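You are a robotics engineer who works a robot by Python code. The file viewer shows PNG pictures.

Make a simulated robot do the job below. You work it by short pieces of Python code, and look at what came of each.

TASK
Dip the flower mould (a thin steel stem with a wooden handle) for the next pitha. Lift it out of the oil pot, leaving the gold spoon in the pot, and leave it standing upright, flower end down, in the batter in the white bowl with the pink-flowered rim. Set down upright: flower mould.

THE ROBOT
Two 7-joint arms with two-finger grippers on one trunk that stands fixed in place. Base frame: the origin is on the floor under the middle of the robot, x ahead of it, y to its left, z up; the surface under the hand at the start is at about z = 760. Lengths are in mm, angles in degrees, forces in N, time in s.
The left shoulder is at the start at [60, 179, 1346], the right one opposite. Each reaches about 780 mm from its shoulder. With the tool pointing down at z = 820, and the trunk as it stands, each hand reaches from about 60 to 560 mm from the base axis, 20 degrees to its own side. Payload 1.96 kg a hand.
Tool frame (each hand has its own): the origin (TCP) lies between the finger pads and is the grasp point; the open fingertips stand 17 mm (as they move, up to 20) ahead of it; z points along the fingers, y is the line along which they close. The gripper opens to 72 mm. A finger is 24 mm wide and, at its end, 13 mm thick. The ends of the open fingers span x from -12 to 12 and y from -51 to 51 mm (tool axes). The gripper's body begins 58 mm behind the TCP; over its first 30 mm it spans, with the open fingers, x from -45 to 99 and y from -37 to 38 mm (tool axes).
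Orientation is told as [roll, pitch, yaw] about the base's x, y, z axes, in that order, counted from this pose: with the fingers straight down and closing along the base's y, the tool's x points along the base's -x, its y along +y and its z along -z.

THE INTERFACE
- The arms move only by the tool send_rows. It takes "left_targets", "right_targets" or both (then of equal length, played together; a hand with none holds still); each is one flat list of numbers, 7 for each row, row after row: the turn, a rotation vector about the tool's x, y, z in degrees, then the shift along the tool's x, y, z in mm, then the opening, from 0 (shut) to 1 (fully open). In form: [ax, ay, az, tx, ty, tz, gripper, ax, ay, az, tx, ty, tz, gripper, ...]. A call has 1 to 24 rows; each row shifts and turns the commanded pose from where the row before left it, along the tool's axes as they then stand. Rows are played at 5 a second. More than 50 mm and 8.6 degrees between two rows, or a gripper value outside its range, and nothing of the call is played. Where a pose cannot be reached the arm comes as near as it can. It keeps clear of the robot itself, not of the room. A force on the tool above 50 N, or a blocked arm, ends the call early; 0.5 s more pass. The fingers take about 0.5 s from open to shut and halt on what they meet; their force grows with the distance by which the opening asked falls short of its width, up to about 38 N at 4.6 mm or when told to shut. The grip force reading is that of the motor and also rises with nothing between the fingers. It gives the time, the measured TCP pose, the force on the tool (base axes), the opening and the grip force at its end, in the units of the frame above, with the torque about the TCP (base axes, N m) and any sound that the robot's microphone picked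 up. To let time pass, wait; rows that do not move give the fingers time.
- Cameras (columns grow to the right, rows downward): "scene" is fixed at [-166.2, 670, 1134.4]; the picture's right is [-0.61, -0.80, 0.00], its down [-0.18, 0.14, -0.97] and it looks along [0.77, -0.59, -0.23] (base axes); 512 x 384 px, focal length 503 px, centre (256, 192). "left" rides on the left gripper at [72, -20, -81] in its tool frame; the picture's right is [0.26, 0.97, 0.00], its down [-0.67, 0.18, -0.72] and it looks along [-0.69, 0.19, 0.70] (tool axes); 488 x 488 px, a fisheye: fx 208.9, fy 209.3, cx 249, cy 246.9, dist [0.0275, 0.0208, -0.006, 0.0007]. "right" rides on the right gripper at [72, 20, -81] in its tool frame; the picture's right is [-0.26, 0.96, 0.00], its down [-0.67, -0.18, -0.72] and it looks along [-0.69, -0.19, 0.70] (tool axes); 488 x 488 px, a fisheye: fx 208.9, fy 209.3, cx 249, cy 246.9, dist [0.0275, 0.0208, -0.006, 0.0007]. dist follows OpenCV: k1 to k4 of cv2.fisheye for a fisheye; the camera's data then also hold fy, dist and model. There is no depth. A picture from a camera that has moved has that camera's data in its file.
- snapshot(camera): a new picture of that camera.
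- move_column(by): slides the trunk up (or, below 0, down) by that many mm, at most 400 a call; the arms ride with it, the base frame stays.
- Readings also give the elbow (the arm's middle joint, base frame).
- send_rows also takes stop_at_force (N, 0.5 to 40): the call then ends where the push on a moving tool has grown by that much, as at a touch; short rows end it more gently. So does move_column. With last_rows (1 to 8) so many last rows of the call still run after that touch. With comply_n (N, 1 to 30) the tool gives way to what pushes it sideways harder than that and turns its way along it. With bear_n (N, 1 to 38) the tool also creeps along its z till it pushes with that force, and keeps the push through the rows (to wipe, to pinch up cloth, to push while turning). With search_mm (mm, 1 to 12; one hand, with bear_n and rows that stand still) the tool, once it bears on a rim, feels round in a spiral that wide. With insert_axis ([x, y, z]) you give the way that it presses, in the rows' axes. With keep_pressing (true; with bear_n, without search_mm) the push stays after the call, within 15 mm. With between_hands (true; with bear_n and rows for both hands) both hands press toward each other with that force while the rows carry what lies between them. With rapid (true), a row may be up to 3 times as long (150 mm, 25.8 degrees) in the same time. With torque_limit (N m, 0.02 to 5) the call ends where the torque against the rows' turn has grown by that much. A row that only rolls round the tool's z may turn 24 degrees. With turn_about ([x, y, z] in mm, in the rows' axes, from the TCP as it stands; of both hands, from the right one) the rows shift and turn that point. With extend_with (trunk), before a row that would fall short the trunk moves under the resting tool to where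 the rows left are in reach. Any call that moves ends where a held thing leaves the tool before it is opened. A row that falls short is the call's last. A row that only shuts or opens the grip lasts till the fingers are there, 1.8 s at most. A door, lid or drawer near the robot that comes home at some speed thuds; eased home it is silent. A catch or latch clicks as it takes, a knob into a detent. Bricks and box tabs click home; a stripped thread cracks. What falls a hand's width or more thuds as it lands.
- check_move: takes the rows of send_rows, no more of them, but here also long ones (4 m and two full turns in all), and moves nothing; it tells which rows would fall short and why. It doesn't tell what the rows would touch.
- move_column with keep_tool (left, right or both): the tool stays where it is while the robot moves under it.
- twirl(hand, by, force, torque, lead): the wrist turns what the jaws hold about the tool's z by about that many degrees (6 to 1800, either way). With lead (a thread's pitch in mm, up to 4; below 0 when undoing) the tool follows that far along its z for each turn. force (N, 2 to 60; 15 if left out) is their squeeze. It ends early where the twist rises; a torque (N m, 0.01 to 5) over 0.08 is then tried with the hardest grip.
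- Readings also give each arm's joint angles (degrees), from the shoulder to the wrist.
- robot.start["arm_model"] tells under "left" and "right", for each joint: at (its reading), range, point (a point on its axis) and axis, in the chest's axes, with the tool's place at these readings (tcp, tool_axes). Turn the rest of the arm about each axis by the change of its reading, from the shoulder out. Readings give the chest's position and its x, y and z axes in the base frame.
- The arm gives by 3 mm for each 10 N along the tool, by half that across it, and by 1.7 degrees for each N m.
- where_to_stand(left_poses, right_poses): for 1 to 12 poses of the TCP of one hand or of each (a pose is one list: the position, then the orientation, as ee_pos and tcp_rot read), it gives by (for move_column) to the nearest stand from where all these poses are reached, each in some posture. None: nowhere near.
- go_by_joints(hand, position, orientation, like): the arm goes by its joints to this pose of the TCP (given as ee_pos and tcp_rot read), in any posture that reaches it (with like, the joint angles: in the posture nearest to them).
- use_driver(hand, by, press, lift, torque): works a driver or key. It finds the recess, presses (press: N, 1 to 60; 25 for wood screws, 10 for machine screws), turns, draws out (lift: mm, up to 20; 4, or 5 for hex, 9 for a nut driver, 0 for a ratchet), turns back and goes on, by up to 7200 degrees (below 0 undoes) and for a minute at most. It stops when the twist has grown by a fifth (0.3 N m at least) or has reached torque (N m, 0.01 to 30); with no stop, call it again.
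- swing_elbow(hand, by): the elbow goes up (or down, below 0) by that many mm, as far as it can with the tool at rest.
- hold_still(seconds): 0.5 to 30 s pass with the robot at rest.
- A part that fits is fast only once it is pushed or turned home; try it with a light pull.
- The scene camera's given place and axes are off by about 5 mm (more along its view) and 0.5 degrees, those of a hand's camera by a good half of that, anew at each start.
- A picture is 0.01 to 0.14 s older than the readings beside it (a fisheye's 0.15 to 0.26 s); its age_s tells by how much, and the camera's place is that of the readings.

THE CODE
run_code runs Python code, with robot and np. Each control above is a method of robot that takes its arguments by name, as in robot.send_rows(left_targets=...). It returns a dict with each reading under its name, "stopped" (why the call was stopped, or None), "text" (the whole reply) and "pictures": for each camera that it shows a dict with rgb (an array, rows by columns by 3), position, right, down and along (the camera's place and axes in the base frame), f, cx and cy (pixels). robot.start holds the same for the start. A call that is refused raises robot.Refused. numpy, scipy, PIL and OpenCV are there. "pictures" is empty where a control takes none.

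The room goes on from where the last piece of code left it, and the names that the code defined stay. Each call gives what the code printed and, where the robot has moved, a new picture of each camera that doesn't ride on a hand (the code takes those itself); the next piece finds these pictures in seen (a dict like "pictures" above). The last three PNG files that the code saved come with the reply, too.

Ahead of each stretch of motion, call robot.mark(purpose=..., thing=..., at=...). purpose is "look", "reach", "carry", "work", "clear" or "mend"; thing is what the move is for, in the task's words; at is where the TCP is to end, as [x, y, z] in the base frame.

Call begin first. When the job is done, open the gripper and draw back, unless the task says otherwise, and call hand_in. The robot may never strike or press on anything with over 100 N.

Request:
begin()

```text
The code runs in /workdir/runs/start0.
t: 0.0
left_ee_pos: [363.4, 385.4, 1133.0]
left_tcp_rot: [-0.2, 0.1, 0.0]
left_contact_force: [-0.1, 0.6, 1.3]
left_wrist_torque: [0.02, -0.01, 0.04]
left_grip_width: 72.4
left_grip_force: 0.1
left_joint angles: [37.6, 29.4, 3.5, 117.1, -3.0, 33.6, -32.0]
left_elbow: [189.1, 276.1, 1562.3]
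right_ee_pos: [527.6, -26.9, 1171.2]
right_tcp_rot: [0.0, 0.1, 0.0]
right_contact_force: [-0.5, 0.3, -1.2]
right_wrist_torque: [0.02, 0.03, 0.0]
right_grip_width: 72.0
right_grip_force: 0.1
right_joint angles: [-19.6, 44.3, -2.6, 81.2, 2.3, 54.4, 16.5]
right_elbow: [262.9, -107.3, 1515.1]
trunk travel left (down, up): [-891.0, 99.0]
chest position: [3.0, 1.6, 1345.7]
chest axes: [[1.0, -0.0002, -0.002], [0.0002, 1.0, -0.0011], [0.002, 0.0011, 1.0]]
at 0 s; pictures: scene
```

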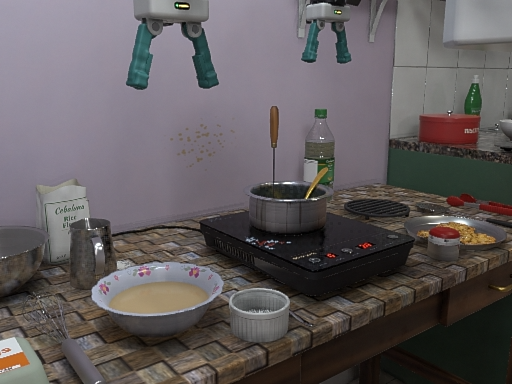

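```python
from PIL import Image
import cv2, pickle
print(robot.start.keys())
def save(p,name,scale=2,crop=None):
    im=Image.fromarray(p['rgb'])
    if crop: im=im.crop(crop)
    im=im.resize((int(im.width*scale),int(im.height*scale)),Image.LANCZOS); im.save(name)
P0={}
for c in ['scene','left','right']:
    r=robot.snapshot(camera=c); P0[c]=r['pictures'][c]
    print(c,{k:v for k,v in P0[c].items() if k!='rgb'})
    save(P0[c],c+'0.png',2.5 if c=='scene' else 2)
print(robot.start['arm_model'])
```

```text
dict_keys(['stopped', 'text', 't', 'left_ee_pos', 'left_tcp_rot', 'left_contact_force', 'left_wrist_torque', 'left_grip_width', 'left_grip_force', 'left_joint angles', 'left_elbow', 'right_ee_pos', 'right_tcp_rot', 'right_contact_force', 'right_wrist_torque', 'right_grip_width', 'right_grip_force', 'right_joint angles', 'right_elbow', 'trunk travel left (down, up)', 'chest position', 'chest axes', 'pictures', 'arm_model'])
scene {'position': array([-166.2,  670. , 1134.4]), 'right': array([-0.6058, -0.7956,  0.    ]), 'down': array([-0.1848,  0.1407, -0.9727]), 'along': array([ 0.7739, -0.5892, -0.2322]), 'f': 502.7, 'cx': 256.0, 'cy': 192.0, 'age_s': 0.112}
left {'position': array([ 291.1,  366.7, 1213.4]), 'right': array([-0.2622,  0.9651, -0.0016]), 'down': array([0.6745, 0.1843, 0.7149]), 'along': array([ 0.6902,  0.1864, -0.6993]), 'f': 208.9, 'cx': 249.0, 'cy': 246.9, 'fy': 209.3, 'dist': array([ 0.0275,  0.0208, -0.006 ,  0.0007]), 'model': 'fisheye', 'age_s': 0.206}
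right {'position': array([ 456.5,   -8.1, 1252.6]), 'right': array([ 0.2628,  0.9648, -0.0019]), 'down': array([ 0.6747, -0.1823,  0.7153]), 'along': array([ 0.6898, -0.1892, -0.6988]), 'f': 208.9, 'cx': 249.0, 'cy': 246.9, 'fy': 209.3, 'dist': array([ 0.0275,  0.0208, -0.006 ,  0.0007]), 'model': 'fisheye', 'age_s': 0.224}
{'left': {'at': [37.57, 29.4, 3.47, 117.06, -3.04, 33.56, -32.02], 'range': [[-129.0, 129.0], [-18.0, 155.0], [-147.0, 147.0], [2.0, 147.0], [-164.0, 164.0], [-115.0, 55.0], [-172.0, 172.0]], 'point': [[57.5, 177.2, -99.3], [57.3, 177.1, 0.7], [88.6, 201.2, 71.3], [187.0, 274.3, 219.3], [257.5, 320.5, 155.2], [357.9, 383.1, -21.8], [358.1, 383.2, -91.8]], 'axis': [[-0.002, -0.0011, 1.0], [-0.6097, 0.7927, -0.0004], [-0.3874, -0.2984, -0.8723], [-0.5666, 0.8234, -0.03], [-0.4714, -0.2941, 0.8315], [-0.53, 0.848, -0.0006], [-0.0031, -0.0013, 1.0]], 'slides': [False, False, False, False, False, False, False], 'tcp': [358.5, 383.4, -209.8], 'tool_axes': [[-1.0, 0.0002, -0.0031], [0.0002, 1.0, 0.0013], [0.0031, 0.0013, -1.0]]}, 'right': {'at': [-19.65, 44.33, -2.64, 81.21, 2.27, 54.45, 16.46], 'range': [[-129.0, 129.0], [-18.0, 155.0], [-147.0, 147.0], [2.0, 147.0], [-164.0, 164.0], [-115.0, 55.0], [-172.0, 172.0]], 'point': [[57.5, -179.9, -99.7], [57.3, -180.0, 0.3], [110.4, -161.1, 58.4], [258.4, -110.0, 169.8], [355.5, -79.9, 139.9], [522.0, -30.7, 16.7], [522.2, -30.6, -53.3]], 'axis': [[0.002, 0.0011, -1.0], [-0.3363, 0.9418, 0.0003], [0.6567, 0.2342, 0.7169], [-0.3048, 0.9519, -0.0317], [0.7821, 0.2311, -0.5787], [-0.283, 0.9591, 0.0006], [0.003, 0.0015, -1.0]], 'slides': [False, False, False, False, False, False, False], 'tcp': [522.5, -30.4, -171.3], 'tool_axes': [[-1.0, 0.0004, -0.003], [0.0004, 1.0, 0.0015], [0.003, 0.0015, -1.0]]}}
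at 0 s; pictures: scene0.png, left0.png, right0.png
```

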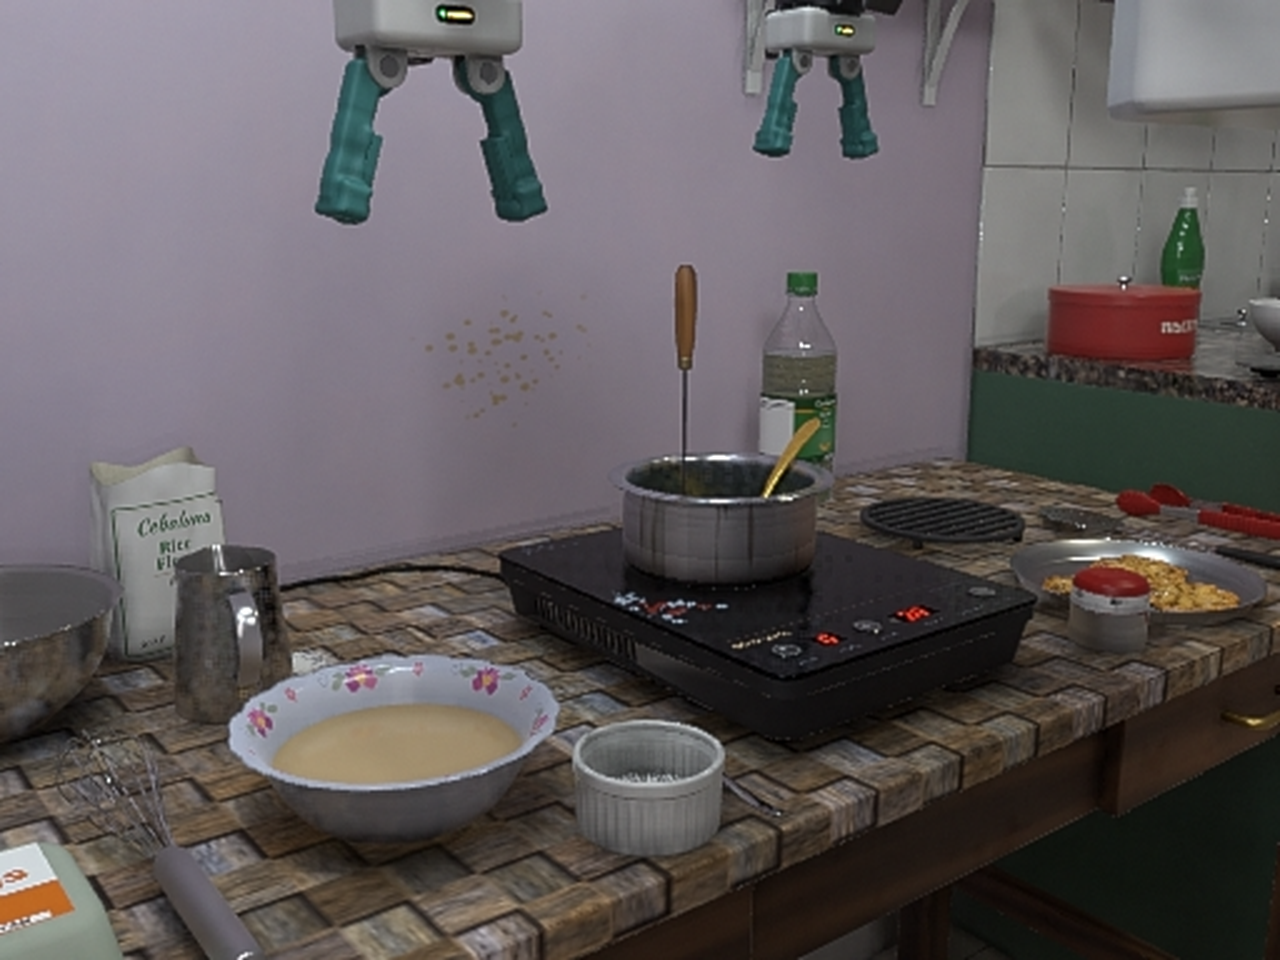

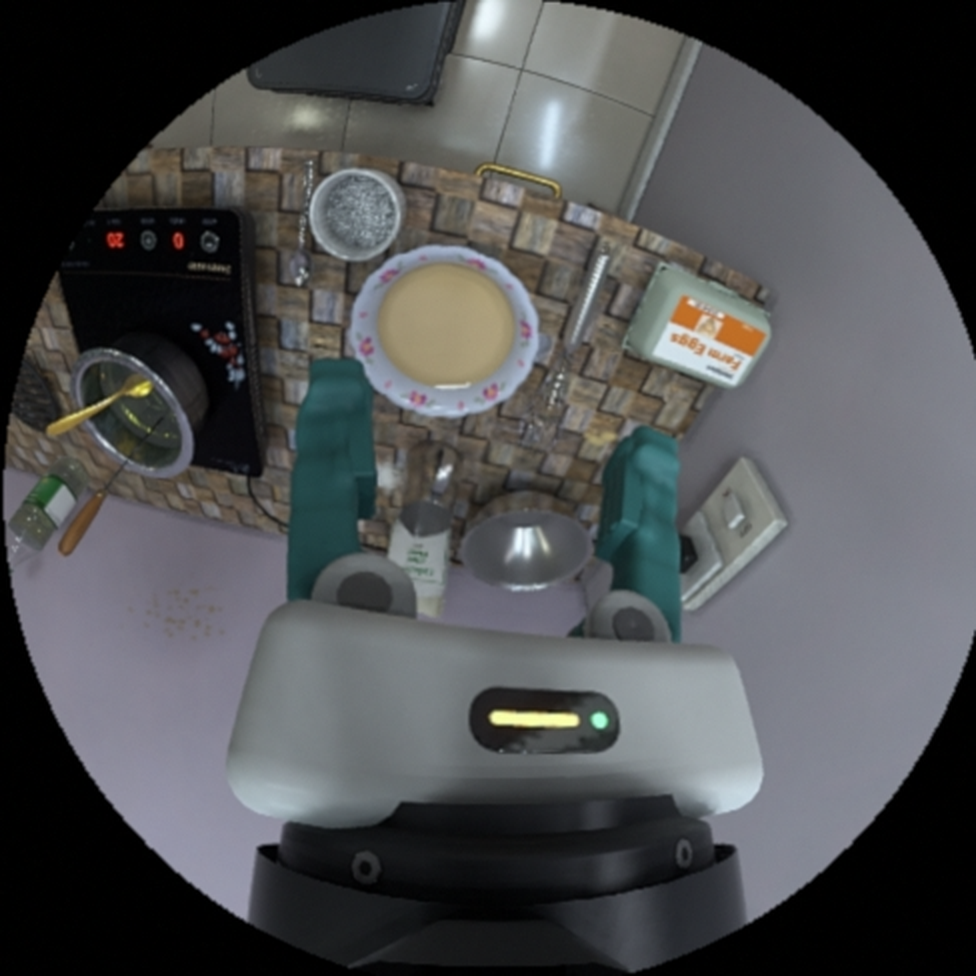

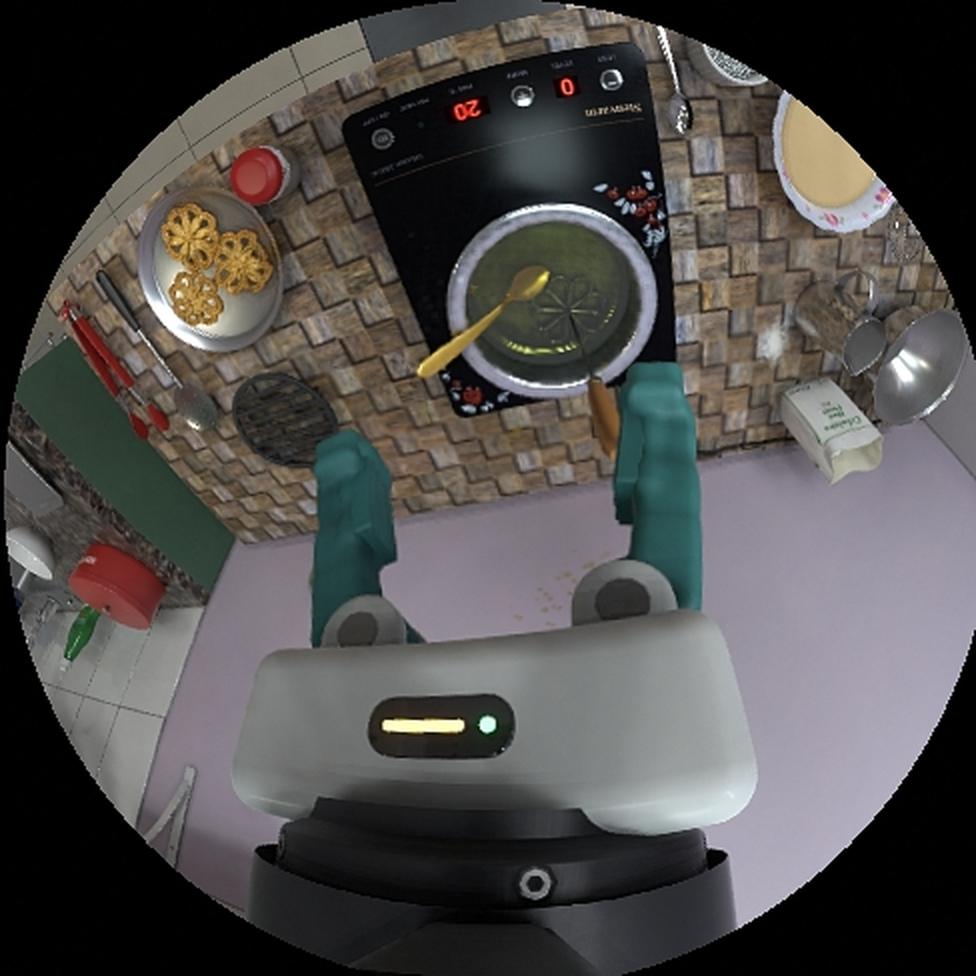

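```python
save(P0['scene'],'a.png',7,(230,95,350,245))
save(P0['right'],'b.png',7,(200,90,340,240))
save(P0['left'],'c.png',8,(15,160,125,290))
```

```text
at 0 s; pictures: a.png, b.png, c.png
```

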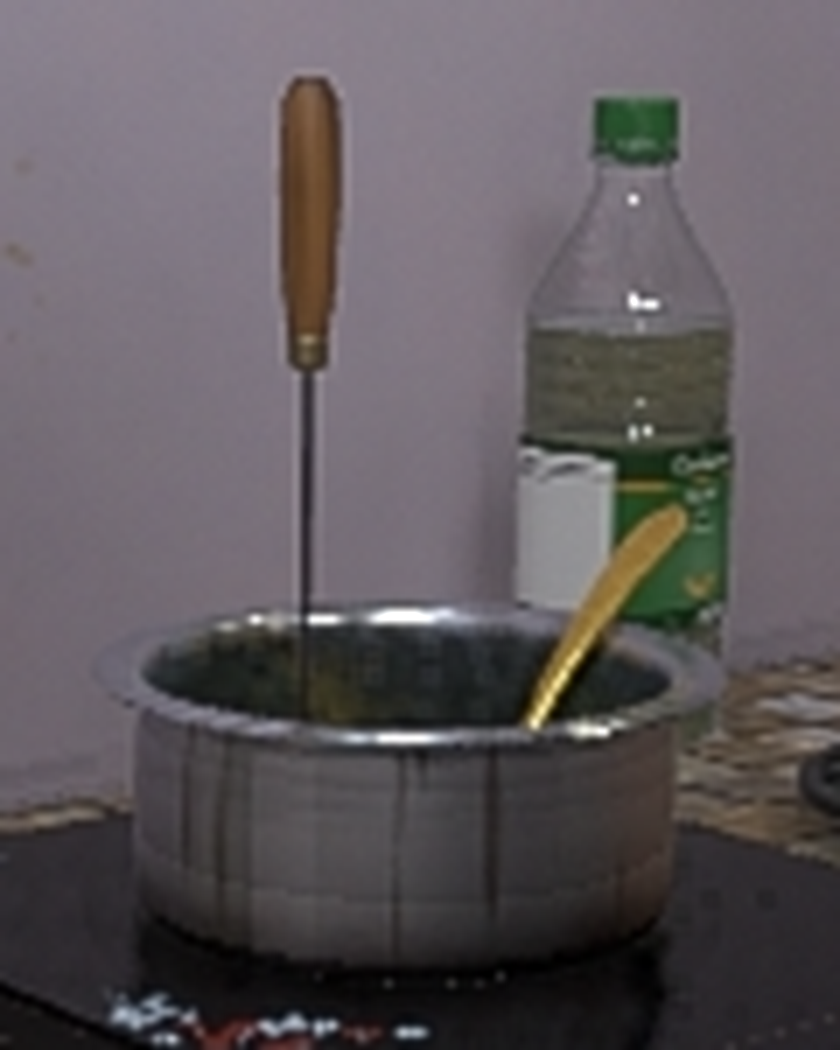

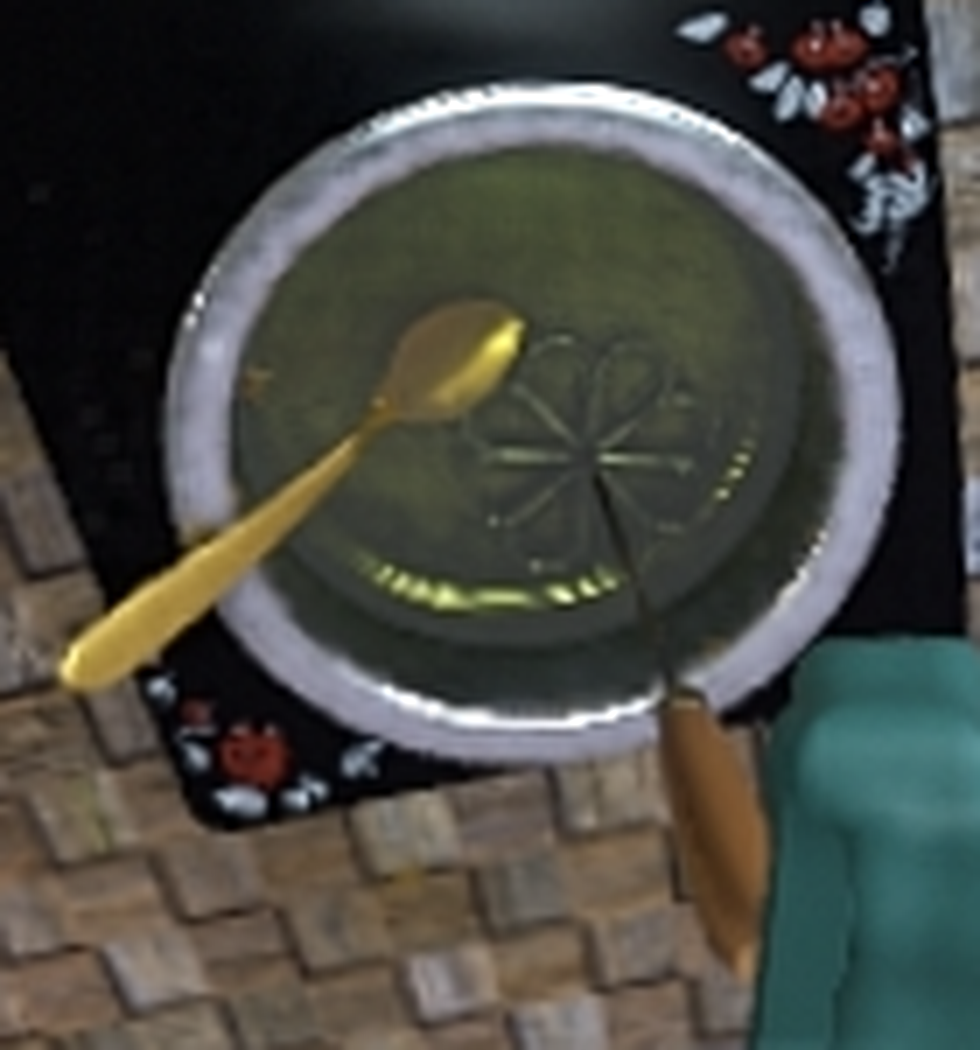

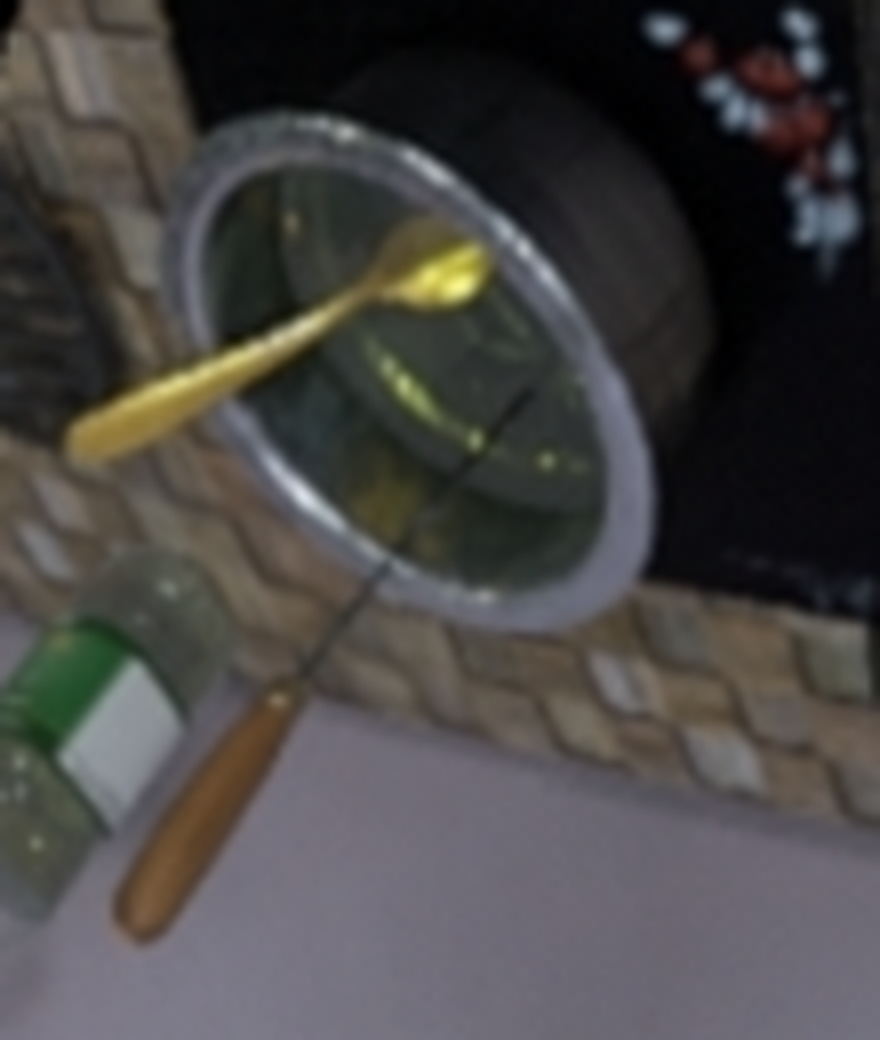

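```python
from scipy.optimize import least_squares
from scipy.spatial.transform import Rotation as Rot
def ray(p,u,v):
    if p.get('model')=='fisheye':
        x=(u-p['cx'])/p['f']; y=(v-p['cy'])/p['fy']; td=np.hypot(x,y); k=p['dist']; t=td
        for _ in range(30):
            t-= (t*(1+k[0]*t**2+k[1]*t**4+k[2]*t**6+k[3]*t**8)-td)/(1+3*k[0]*t**2+5*k[1]*t**4+7*k[2]*t**6+9*k[3]*t**8)
        d=np.array([np.sin(t)*x/td,np.sin(t)*y/td,np.cos(t)])
    else:
        d=np.array([(u-p['cx'])/p['f'],(v-p['cy'])/p['f'],1.])
    d=d[0]*np.array(p['right'])+d[1]*np.array(p['down'])+d[2]*np.array(p['along'])
    return np.array(p['position'],float),d/np.linalg.norm(d)
def proj(p,X):
    X=np.atleast_2d(X)-np.array(p['position']); x=X@p['right']; y=X@p['down']; z=X@p['along']
    if p.get('model')=='fisheye':
        r=np.hypot(x,y); t=np.arctan2(r,z); k=p['dist']; td=t*(1+k[0]*t**2+k[1]*t**4+k[2]*t**6+k[3]*t**8)
        return np.c_[p['cx']+p['f']*td*x/r,p['cy']+p['fy']*td*y/r]
    return np.c_[p['cx']+p['f']*x/z,p['cy']+p['f']*y/z]
def tri(rs):
    A=np.zeros((3,3));b=np.zeros(3)
    for o,d in rs:
        M=np.eye(3)-np.outer(d,d);A+=M;b+=M@o
    X=np.linalg.solve(A,b)
    return X.round(1),[round(float(np.linalg.norm(np.cross(X-o,d))),1) for o,d in rs]
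def atz(r,z):
    o,d=r; return (o+d*(z-o[2])/d[2]).round(1)
S=lambda u,v: ray(P0['scene'],230+u/7,95+v/7)
Rr=lambda u,v: ray(P0['right'],200+u/7-.5,90+v/7-.5)
L=lambda u,v: ray(P0['left'],15+u/8-.5,160+v/8-.5)
print('handle top',tri([S(311,77),L(135,932)]))
print('ferrule bottom',tri([S(308,370),L(297,682),Rr(678,685)]))
print('ferrule bottom',tri([S(308,370),L(297,682)]),tri([S(308,370),Rr(678,685)]),tri([L(297,682),Rr(678,685)]))
print('flower centre',tri([L(535,385),Rr(590,458)]))
print('spoon end',tri([S(683,510),L(70,447),Rr(65,680)]))
print('spoon neck',tri([L(370,288),Rr(380,412)]))
save(P0['scene'],'a.png',7,(85,250,235,345))
save(P0['left'],'b.png',8,(165,110,280,220))
save(P0['right'],'c.png',8,(370,30,470,130))
```

```text
handle top (array([ 620.7,   24.8, 1068.2]), [0.2, 0.2])
ferrule bottom (array([622. ,  20.8, 983.1]), [2.3, 0.8, 2.5])
ferrule bottom (array([622. ,  22.4, 984.1]), [1.2, 1.2]) (array([622.1,  21. , 982.5]), [2.3, 2.3]) (array([621.2,  20. , 983.2]), [1.4, 1.4])
flower centre (array([620.5,  19.5, 852.1]), [2.1, 2.1])
spoon end (array([ 612.6, -124.5,  927.4]), [1.2, 0.8, 0.8])
spoon neck (array([589.4, -35.3, 857.7]), [0.4, 0.4])
at 0 s; pictures: a.png, b.png, c.png
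```

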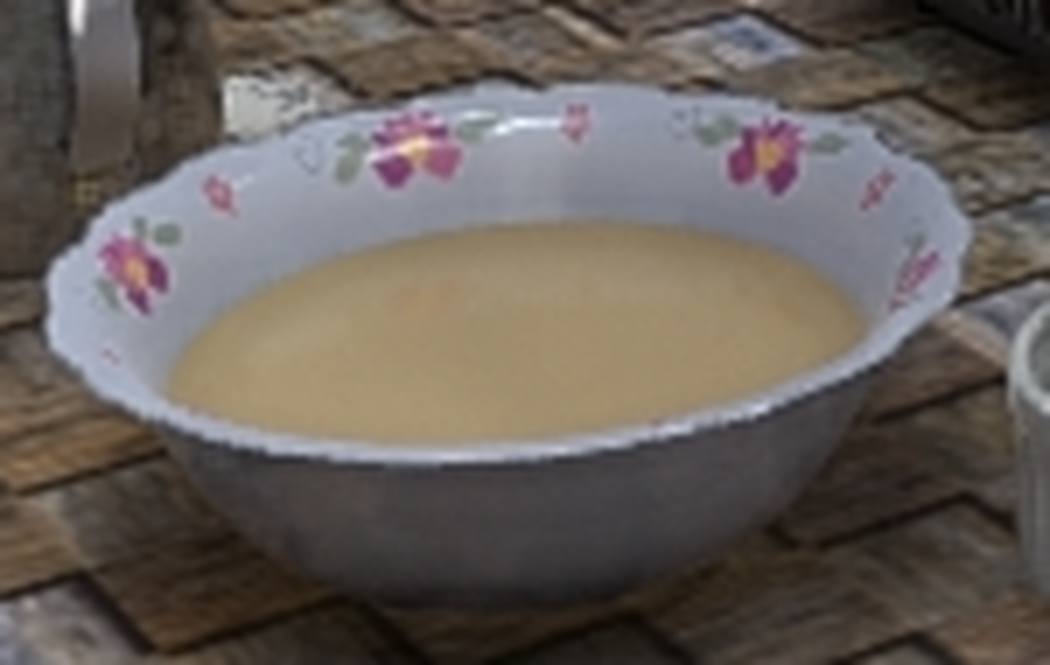

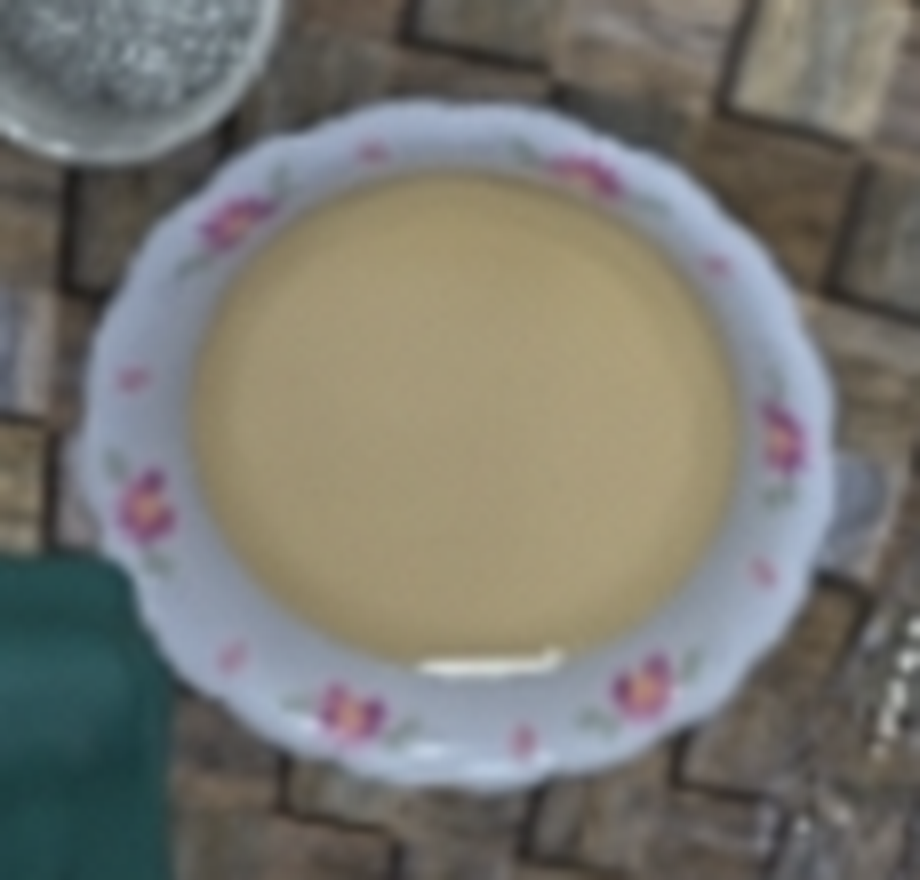

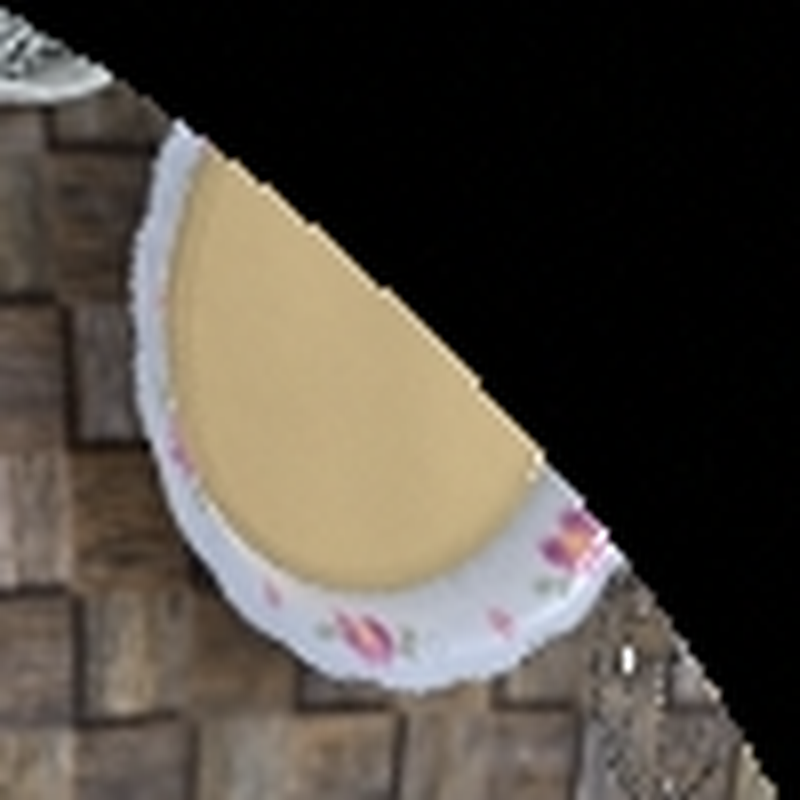

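```python
S2=lambda u,v: ray(P0['scene'],85+u/7,250+v/7)
L2=lambda u,v: ray(P0['left'],165+u/8-.5,110+v/8-.5)
R2=lambda u,v: ray(P0['right'],370+u/8-.5,30+v/8-.5)
def fitc(rs,x0):
    def f(q):
        out=[]
        for o,d in rs:
            X=o+d*(q[2]-o[2])/d[2]; e=X[:2]-q[:2]; n=e/np.linalg.norm(e)
            t=np.array([-n[1],n[0],0]); w=np.cross(t,d); w/=np.linalg.norm(w)
            out.append((np.linalg.norm(e)-q[3])*abs(w[:2]@n))
        return out
    s=least_squares(f,x0); return s.x.round(1),np.round(np.std(s.fun),2)
rim=[S2(*a) for a in [(47,300),(100,215),(230,145),(400,95),(600,85),(800,105),(930,175),(972,240),(930,315),(800,390),(600,452),(430,467),(250,447),(100,390)]]+[L2(*a) for a in [(430,100),(600,130),(760,270),(835,450),(790,620),(660,740),(480,792),(300,750),(85,430),(120,270),(260,140)]]+[R2(*a) for a in [(170,130),(133,300),(160,480),(260,630),(420,692),(560,630)]]
print('bowl rim',fitc(rim,[400,330,820,90]))
bat=[S2(*a) for a in [(168,385),(240,305),(400,240),(580,220),(760,243),(868,320)]]+[L2(*a) for a in [(450,170),(640,225),(742,420),(680,590),(500,668),(300,620),(190,420),(260,250)]]+[R2(*a) for a in [(205,160),(170,320),(220,510),(370,593),(520,500)]]
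print('batter',fitc(bat,[400,330,800,70]))
print('flowers',tri([S2(415,152),L2(352,715),R2(575,543)]),tri([S2(767,155),L2(147,510),R2(365,638)]),tri([S2(133,272),L2(645,690)]))
pot=[S(*a) for a in [(95,670),(250,615),(410,603),(600,620),(725,680),(600,735),(410,748),(200,725)]]+[Rr(*a) for a in [(540,80),(780,175),(903,420),(830,630),(560,765),(300,700),(165,430),(280,190)]]+[L(*a) for a in [(290,110),(450,175),(600,350),(657,510),(520,632),(330,560),(163,260)]]
print('pot rim',fitc(pot,[590,0,900,90]))
for a in [(465,420),(560,335),(640,340),(720,420),(690,520),(560,570),(490,520)]:
    print('petal',atz(Rr(*a),848))
print('spoon bowl',[atz(Rr(*a),850) for a in [(525,325),(500,375),(460,415),(400,420),(470,300)]])
print('pot bottom front edge',[atz(S(410,975),z) for z in (820,825,830)])
print('bowl foot',[atz(S2(520,610),z) for z in (760,765)])
```

```text
bowl rim (array([479.6, 358.5, 821.6,  97. ]), np.float64(1.65))
batter (array([478.3, 359.5, 797.2,  74. ]), np.float64(1.57))
flowers (array([525.8, 362.4, 850.5]), [18.9, 17.9, 17.9]) (array([522.1, 291.9, 830.5]), [22.4, 23.4, 44.7]) (array([532.1, 424.2, 815.1]), [2.3, 2.3])
pot rim (array([598.4,   3.2, 896. ,  94.1]), np.float64(1.13))
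petal [600.5 -13.6 848. ]
petal [581.8  17.6 848. ]
petal [587.9  39.  848. ]
petal [616.2  57.8 848. ]
petal [645.8  44.6 848. ]
petal [653.6   3.6 848. ]
petal [632.7 -13.4 848. ]
spoon bowl [array([576.3,   8.7, 850. ]), array([588.9,  -1.1, 850. ]), array([597.9, -14.6, 850. ]), array([595.3, -31.2, 850. ]), array([565.8,  -4.3, 850. ])]
pot bottom front edge [array([553.8,  40.3, 820. ]), array([542.3,  50.3, 825. ]), array([530.9,  60.4, 830. ])]
bowl foot [array([444.7, 381.4, 760. ]), array([436.5, 385.2, 765. ])]
at 0 s; pictures: none, as the robot has not moved
```

```python
def stack(c,n=8):
    ps=[robot.snapshot(camera=c)['pictures'][c] for _ in range(n)]
    p=dict(ps[-1]); p['f32']=np.mean([q['rgb'].astype(float) for q in ps],0); p['rgb']=p['f32'].round().astype(np.uint8); return p
A0={c:stack(c) for c in ['scene','left','right']}
def enh(p,name,crop,scale,lo=20,hi=160):
    a=p['f32'][crop[1]:crop[3],crop[0]:crop[2]]
    a=np.clip((a-lo)/(hi-lo),0,1)*255
    im=Image.fromarray(a.astype(np.uint8)); im.resize((im.width*scale,im.height*scale),Image.BICUBIC).save(name)
enh(A0['right'],'a.png',(245,120,315,180),14,30,130)
enh(A0['left'],'b.png',(50,175,100,225),16,30,130)
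print('flowers',tri([S2(415,152),L2(352,715)]),tri([S2(767,155),L2(147,510)]),tri([L2(352,715),R2(365,638)]),tri([L2(645,690),R2(575,543),S2(133,272)]))
print('left wall/floor',[atz(ray(P0['left'],u/2,v/2),0) for u,v in [(628,215),(690,40)]])
print('table corner/edge',[atz(ray(P0['left'],u/2,v/2),760) for u,v in [(770,290),(680,435),(450,165),(150,148)]])
print('back edge',[atz(ray(P0['right'],u/2,v/2),760) for u,v in [(245,545),(500,495),(720,460)]])
```

```text
flowers (array([561. , 345.4, 813.9]), [1.9, 1.9]) (array([507.9, 281.3, 814.8]), [1.7, 1.7]) (array([563.1, 344.5, 812. ]), [1.9, 1.9]) (array([534. , 423.9, 813.7]), [2.6, 0.8, 2.2])
left wall/floor [array([343.9, 747.9,   0. ]), array([-174.7,  728.1,    0. ])]
table corner/edge [array([317.4, 710. , 760. ]), array([553.4, 708.1, 760. ]), array([314.7, 324.5, 760. ]), array([319.4, -19.4, 760. ])]
back edge [array([ 952.9, -728.5,  760. ]), array([ 946.4, -139. ,  760. ]), array([962., 243., 760.])]
at 0 s; pictures: a.png, b.png
```

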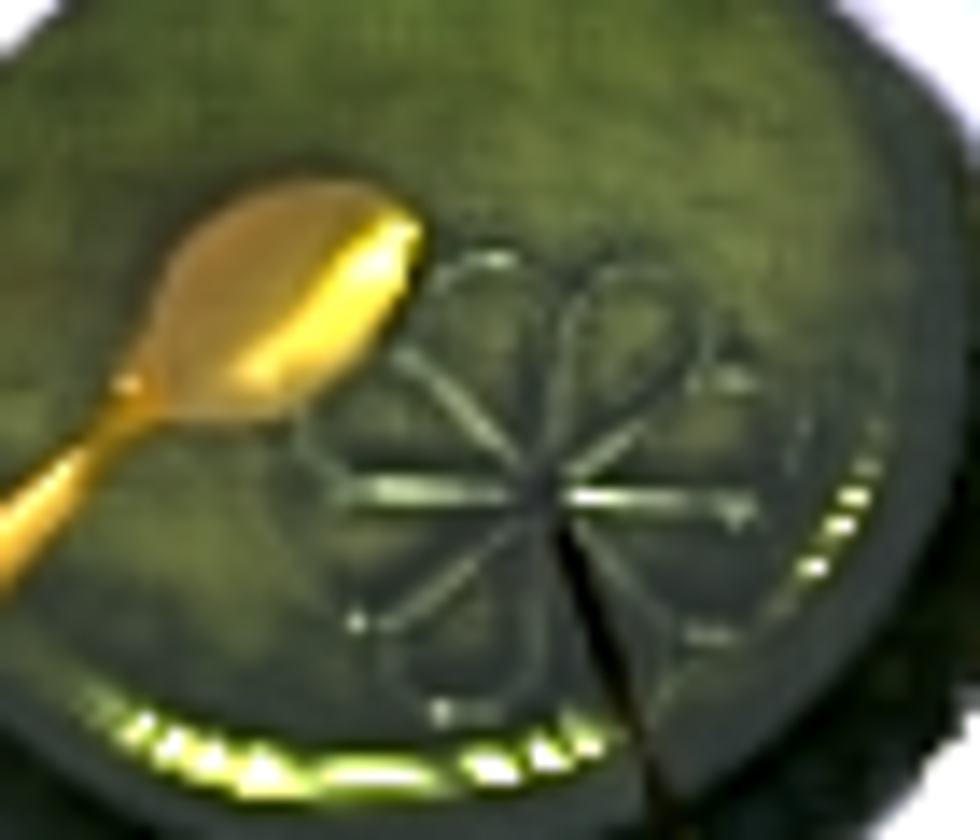

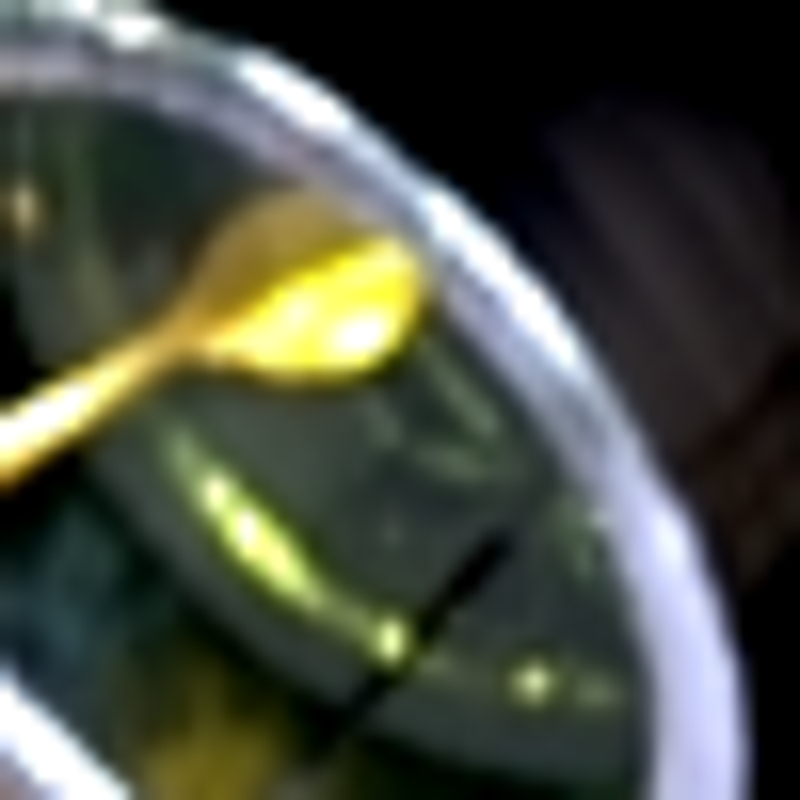

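```python
R3=lambda u,v: ray(P0['right'],245+u/14-.5,120+v/14-.5)
L3=lambda u,v: ray(P0['left'],50+u/16-.5,175+v/16-.5)
print('oil entry',tri([R3(560,530),L3(510,535)]))
print('flower ctr',tri([R3(538,493),L3(548,490)]))
print('spoon neck',tri([R3(140,405),L3(180,335)]))
print('spoon tip',tri([R3(420,225),L3(400,235)]))
print('spoon side',tri([R3(300,412),L3(340,380)]))
for z in (840,845,850):
    c=atz(R3(538,493),z)
    print(z,c,[round(float(np.linalg.norm(atz(R3(*a),z)-c)),1) for a in [(490,258),(680,280),(805,420),(440,715),(298,425)]])
def Rtool(az,tilt):
    a,t=np.radians([az,tilt])
    z=np.array([np.cos(t)*np.cos(a),np.cos(t)*np.sin(a),-np.sin(t)]); y=np.array([-np.sin(a),np.cos(a),0]); return np.c_[np.cross(y,z),y,z]
R0=np.diag([-1.,1,-1])
def R_from(rpy): return Rot.from_euler('xyz',rpy,degrees=True).as_matrix()@R0
def rpy_from(R): return Rot.from_matrix(R@R0.T).as_euler('xyz',degrees=True)
def rows_from(p,R,poses):
    out=[]
    for q,Q,g in poses:
        out+=list(Rot.from_matrix(R.T@Q).as_rotvec(degrees=True))+list(R.T@(np.array(q)-p))+[g]
        p,R=np.array(q,float),Q
    return [float(x) for x in out]
pL=np.array(robot.start['left_ee_pos']); RL=R_from(robot.start['left_tcp_rot'])
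G=np.array([621,21.5,1035.]); B=np.array([479,359,970.])
for az,tilt in [(-65,10),(-65,20),(-65,30),(-55,15),(-55,30),(-45,20)]:
    Q=Rtool(az,tilt); Q2=Rtool(0,tilt)
    poses=[(G-70*Q[:,2],Q,1),(G,Q,1),(G+[0,0,90],Q,1),(B+[0,0,90],Q2,1),(B,Q2,1),(B-70*Q2[:,2],Q2,1)]
    r=robot.check_move(left_targets=rows_from(pL,RL,poses))
    print(az,tilt,r['text'])
```

```text
oil entry (array([624.1,  19. , 851.8]), [0.1, 0.1])
flower ctr (array([623.6,  18.1, 839.2]), [0.9, 0.9])
spoon neck (array([589. , -34.2, 858.6]), [0.1, 0.1])
spoon tip (array([574.9,   8.2, 846.3]), [1.8, 1.8])
spoon side (array([600.6, -12.8, 847.6]), [1.2, 1.2])
840 [622.4  17.7 840. ] [36.9, 38.2, 40.7, 38.8, 36.7]
845 [620.4  17.4 845. ] [36.5, 37.8, 40.2, 38.4, 36.4]
850 [618.4  17.1 850. ] [36.0, 37.3, 39.7, 37.9, 35.9]
-65 10 left hand would fall short: row 5 (row 5: the arm would meet the robot's body; short by 69.0 mm and 0.0 degrees; another posture of the arm reaches the last pose; with extend_with the robot looks for a place from which the rows are in reach)
-65 20 every row is in reach
-65 30 every row is in reach
-55 15 left hand would fall short: row 5 (row 5: the arm would meet the robot's body; short by 19.0 mm and 0.0 degrees; another posture of the arm reaches the last pose; with extend_with the robot looks for a place from which the rows are in reach)
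-55 30 every row is in reach
-45 20 every row is in reach
at 0 s; pictures: scene
```

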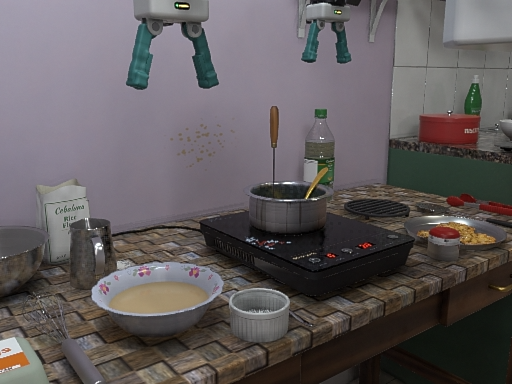

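```python
from scipy.spatial.transform import Slerp
from scipy.spatial import cKDTree
def box(x,y,z,s=6):
    return np.array(np.meshgrid(*[np.linspace(a,b,max(2,int((b-a)/s)+1)) for a,b in (x,y,z)])).reshape(3,-1).T
def hand_pts(w=51):
    return np.vstack([box((-12,12),(-w,w),(-58,20)),box((-45,99),(-38,38),(-88,-58)),box((-50,100),(-50,50),(-120,-88)),box((-50,50),(-50,50),(-230,-120))])
pR=np.array(robot.start['right_ee_pos']); RR=R_from(robot.start['right_tcp_rot'])
treeR=cKDTree(hand_pts()@RR.T+pR)
def clear(p,Q,w=51): return treeR.query(hand_pts(w)@Q.T+p)[0].min()
def ease(n,a=0.25):
    t=np.linspace(0,1,1001); v=np.minimum(1,np.minimum(t,1-t)/a); v=np.sin(v*np.pi/2)**1.5
    s=np.cumsum(v); s=(s-s[0])/(s[-1]-s[0]); return np.interp(np.arange(1,n+1)/n,t,s)
def bez(P,s):
    P=np.array(P,float); t=np.linspace(0,1,400)[:,None]; Q=[np.tile(p,(400,1)) for p in P]
    while len(Q)>1: Q=[(1-t)*a+t*b for a,b in zip(Q[:-1],Q[1:])]
    C=Q[0]; d=np.r_[0,np.cumsum(np.linalg.norm(np.diff(C,axis=0),axis=1))]; d/=d[-1]
    return np.c_[[np.interp(s,d,C[:,i]) for i in range(3)]].T
def slerp(A,Bm,s): return Slerp([0,1],Rot.from_matrix([A,Bm]))(np.clip(s,0,1)).as_matrix()
def maxstep(rows):
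    a=np.array(rows).reshape(-1,7); return np.linalg.norm(a[:,:3],axis=1).max().round(1),np.linalg.norm(a[:,3:6],axis=1).max().round(1)
G=np.array([622,21.5,1035.])
QG=Rtool(-62,22); PRE=G-65*QG[:,2]
s=ease(16,0.22)
path=bez([pL,(pL+PRE)/2+[0,15,15],PRE-70*QG[:,2],PRE],s); Qs=slerp(RL,QG,s)
reach=[(p,Q,1) for p,Q in zip(path,Qs)]
rows=rows_from(pL,RL,reach); print(maxstep(rows),robot.check_move(left_targets=rows)['text'])
print('clear',[round(clear(p,Q)) for p,Q,_ in reach], clear(G,QG),clear(G+[2,3,90],QG,40))
for az2 in (-40,-25,-10):
    Q2=Rtool(az2,22); B=np.array([479,359,972.]); T=G+[2,3,90]
    mid=[(T+(B+[0,0,100]-T)*u,slerp(QG,Q2,[u])[0],0) for u in (0.1,0.2,0.35,0.5,0.75,1)]
    poses=reach[3::4]+[(G,QG,1),(T,QG,0)]+mid+[(B+[0,0,50],Q2,0),(B-[0,0,10],Q2,0),(B-90*Q2[:,2],Q2,1),(B-130*Q2[:,2]+[0,0,30],Q2,1)]
    print(az2,robot.check_move(left_targets=rows_from(pL,RL,poses))['text'],[round(clear(p,Q,40)) for p,Q,_ in mid])
```

```text
(np.float64(6.9), np.float64(30.7)) every row is in reach
clear [311, 300, 282, 262, 243, 216, 190, 165, 141, 120, 103, 90, 83, 79, 73, 71] 47.97292110052804 34.15460987381739
-40 every row is in reach [40, 54, 87, 134, 216, 302]
-25 every row is in reach [40, 54, 87, 132, 215, 300]
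-10 every row is in reach [39, 54, 86, 131, 215, 302]
at 0 s; pictures: scene
```

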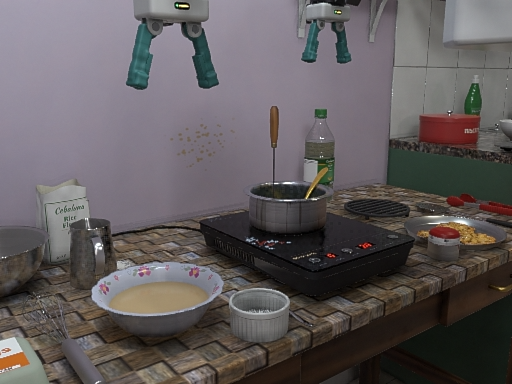

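```python
robot.mark(purpose='reach',thing='flower mould',at=[float(x) for x in G])
r=robot.send_rows(left_targets=rows); print(r['text'])
cmd=(PRE.copy(),QG.copy())
A1={c:stack(c,4) for c in ['left','right','scene']}
save(A1['left'],'a.png',2); save(A1['right'],'b.png',2)
```

```text
t: 4.2
left_ee_pos: [592.8, 73.8, 1058.3]
left_tcp_rot: [0.3, -67.8, -62.1]
left_contact_force: [0.4, -0.6, 0.2]
left_wrist_torque: [0.01, -0.02, 0.04]
left_grip_width: 72.4
left_grip_force: 0.0
left_joint angles: [48.5, 102.8, 66.0, 77.6, -6.4, 25.8, -103.9]
left_elbow: [259.2, 353.2, 1272.6]
right_ee_pos: [527.0, -28.5, 1170.9]
right_tcp_rot: [-0.1, 0.1, 0.0]
right_contact_force: [0.2, 0.4, -0.1]
right_wrist_torque: [-0.03, 0.01, 0.0]
right_grip_width: 72.0
right_grip_force: 0.1
right_joint angles: [-19.7, 44.2, -2.7, 81.3, 2.2, 54.5, 16.5]
right_elbow: [262.9, -107.3, 1515.1]
left joints allow a turn about the tool's z of: [100.0, -320.0]
trunk travel left (down, up): [-891.0, 99.0]
chest position: [3.5, 0.7, 1346.2]
chest axes: [[1.0, 0.0, -0.0026], [0.0, 1.0, -0.0008], [0.0026, 0.0008, 1.0]]
at 4 s; pictures: scene, a.png, b.png
```

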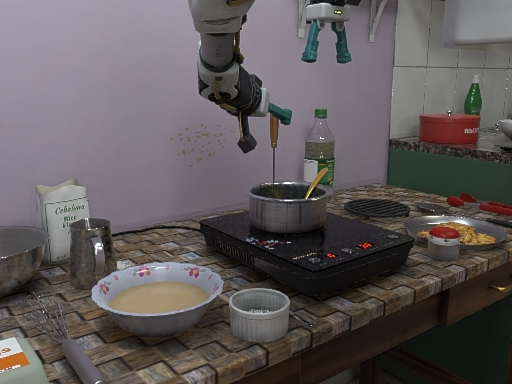

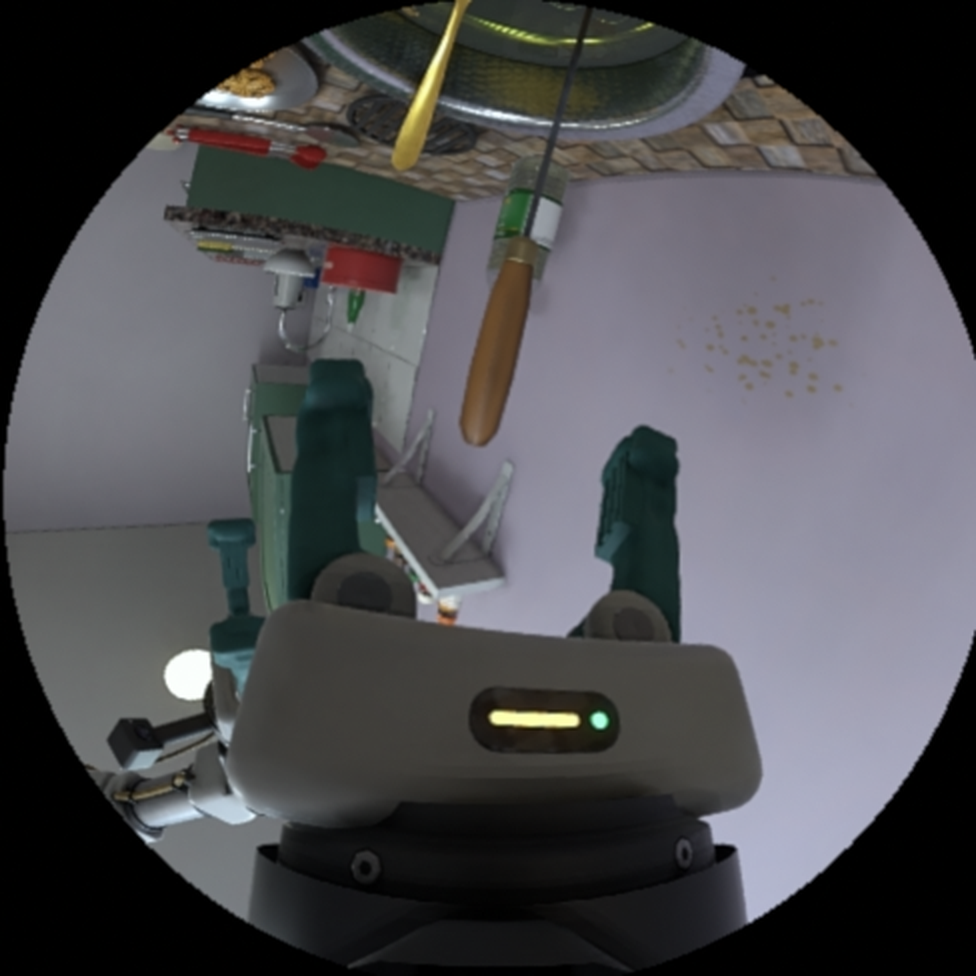

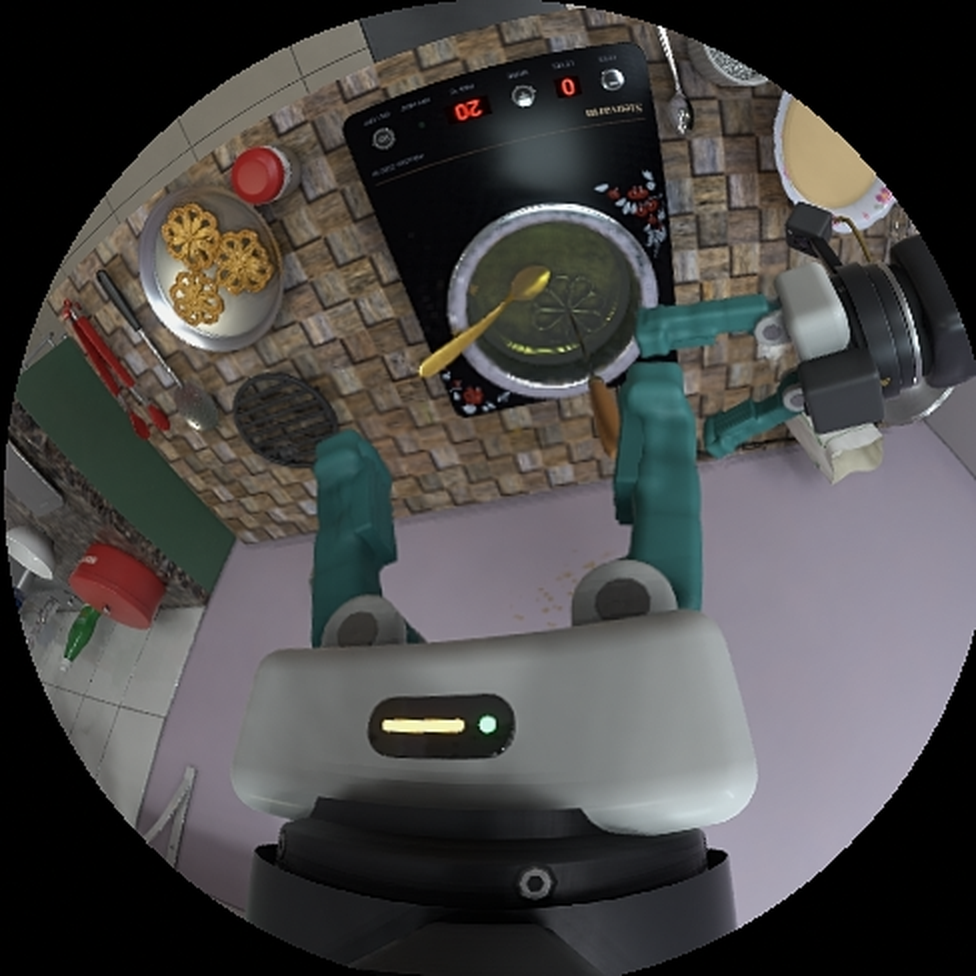

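```python
p=A1['left']
im=Image.fromarray(p['rgb']).crop((200,90,320,240)).resize((840,1050),Image.BICUBIC)
from PIL import ImageDraw
d=ImageDraw.Draw(im)
for z in (940,983,1010,1035,1068):
    u,v=proj(p,[622,21.5,z])[0]; u=(u+.5-200)*7; v=(v+.5-90)*7; d.ellipse([u-4,v-4,u+4,v+4],fill='red')
im.save('a.png')
print(p['position'],PRE)
```

```text
[ 528.3  153.8 1023.1] [ 593.70638054   74.71255891 1059.34942857]
at 4 s; pictures: a.png
```

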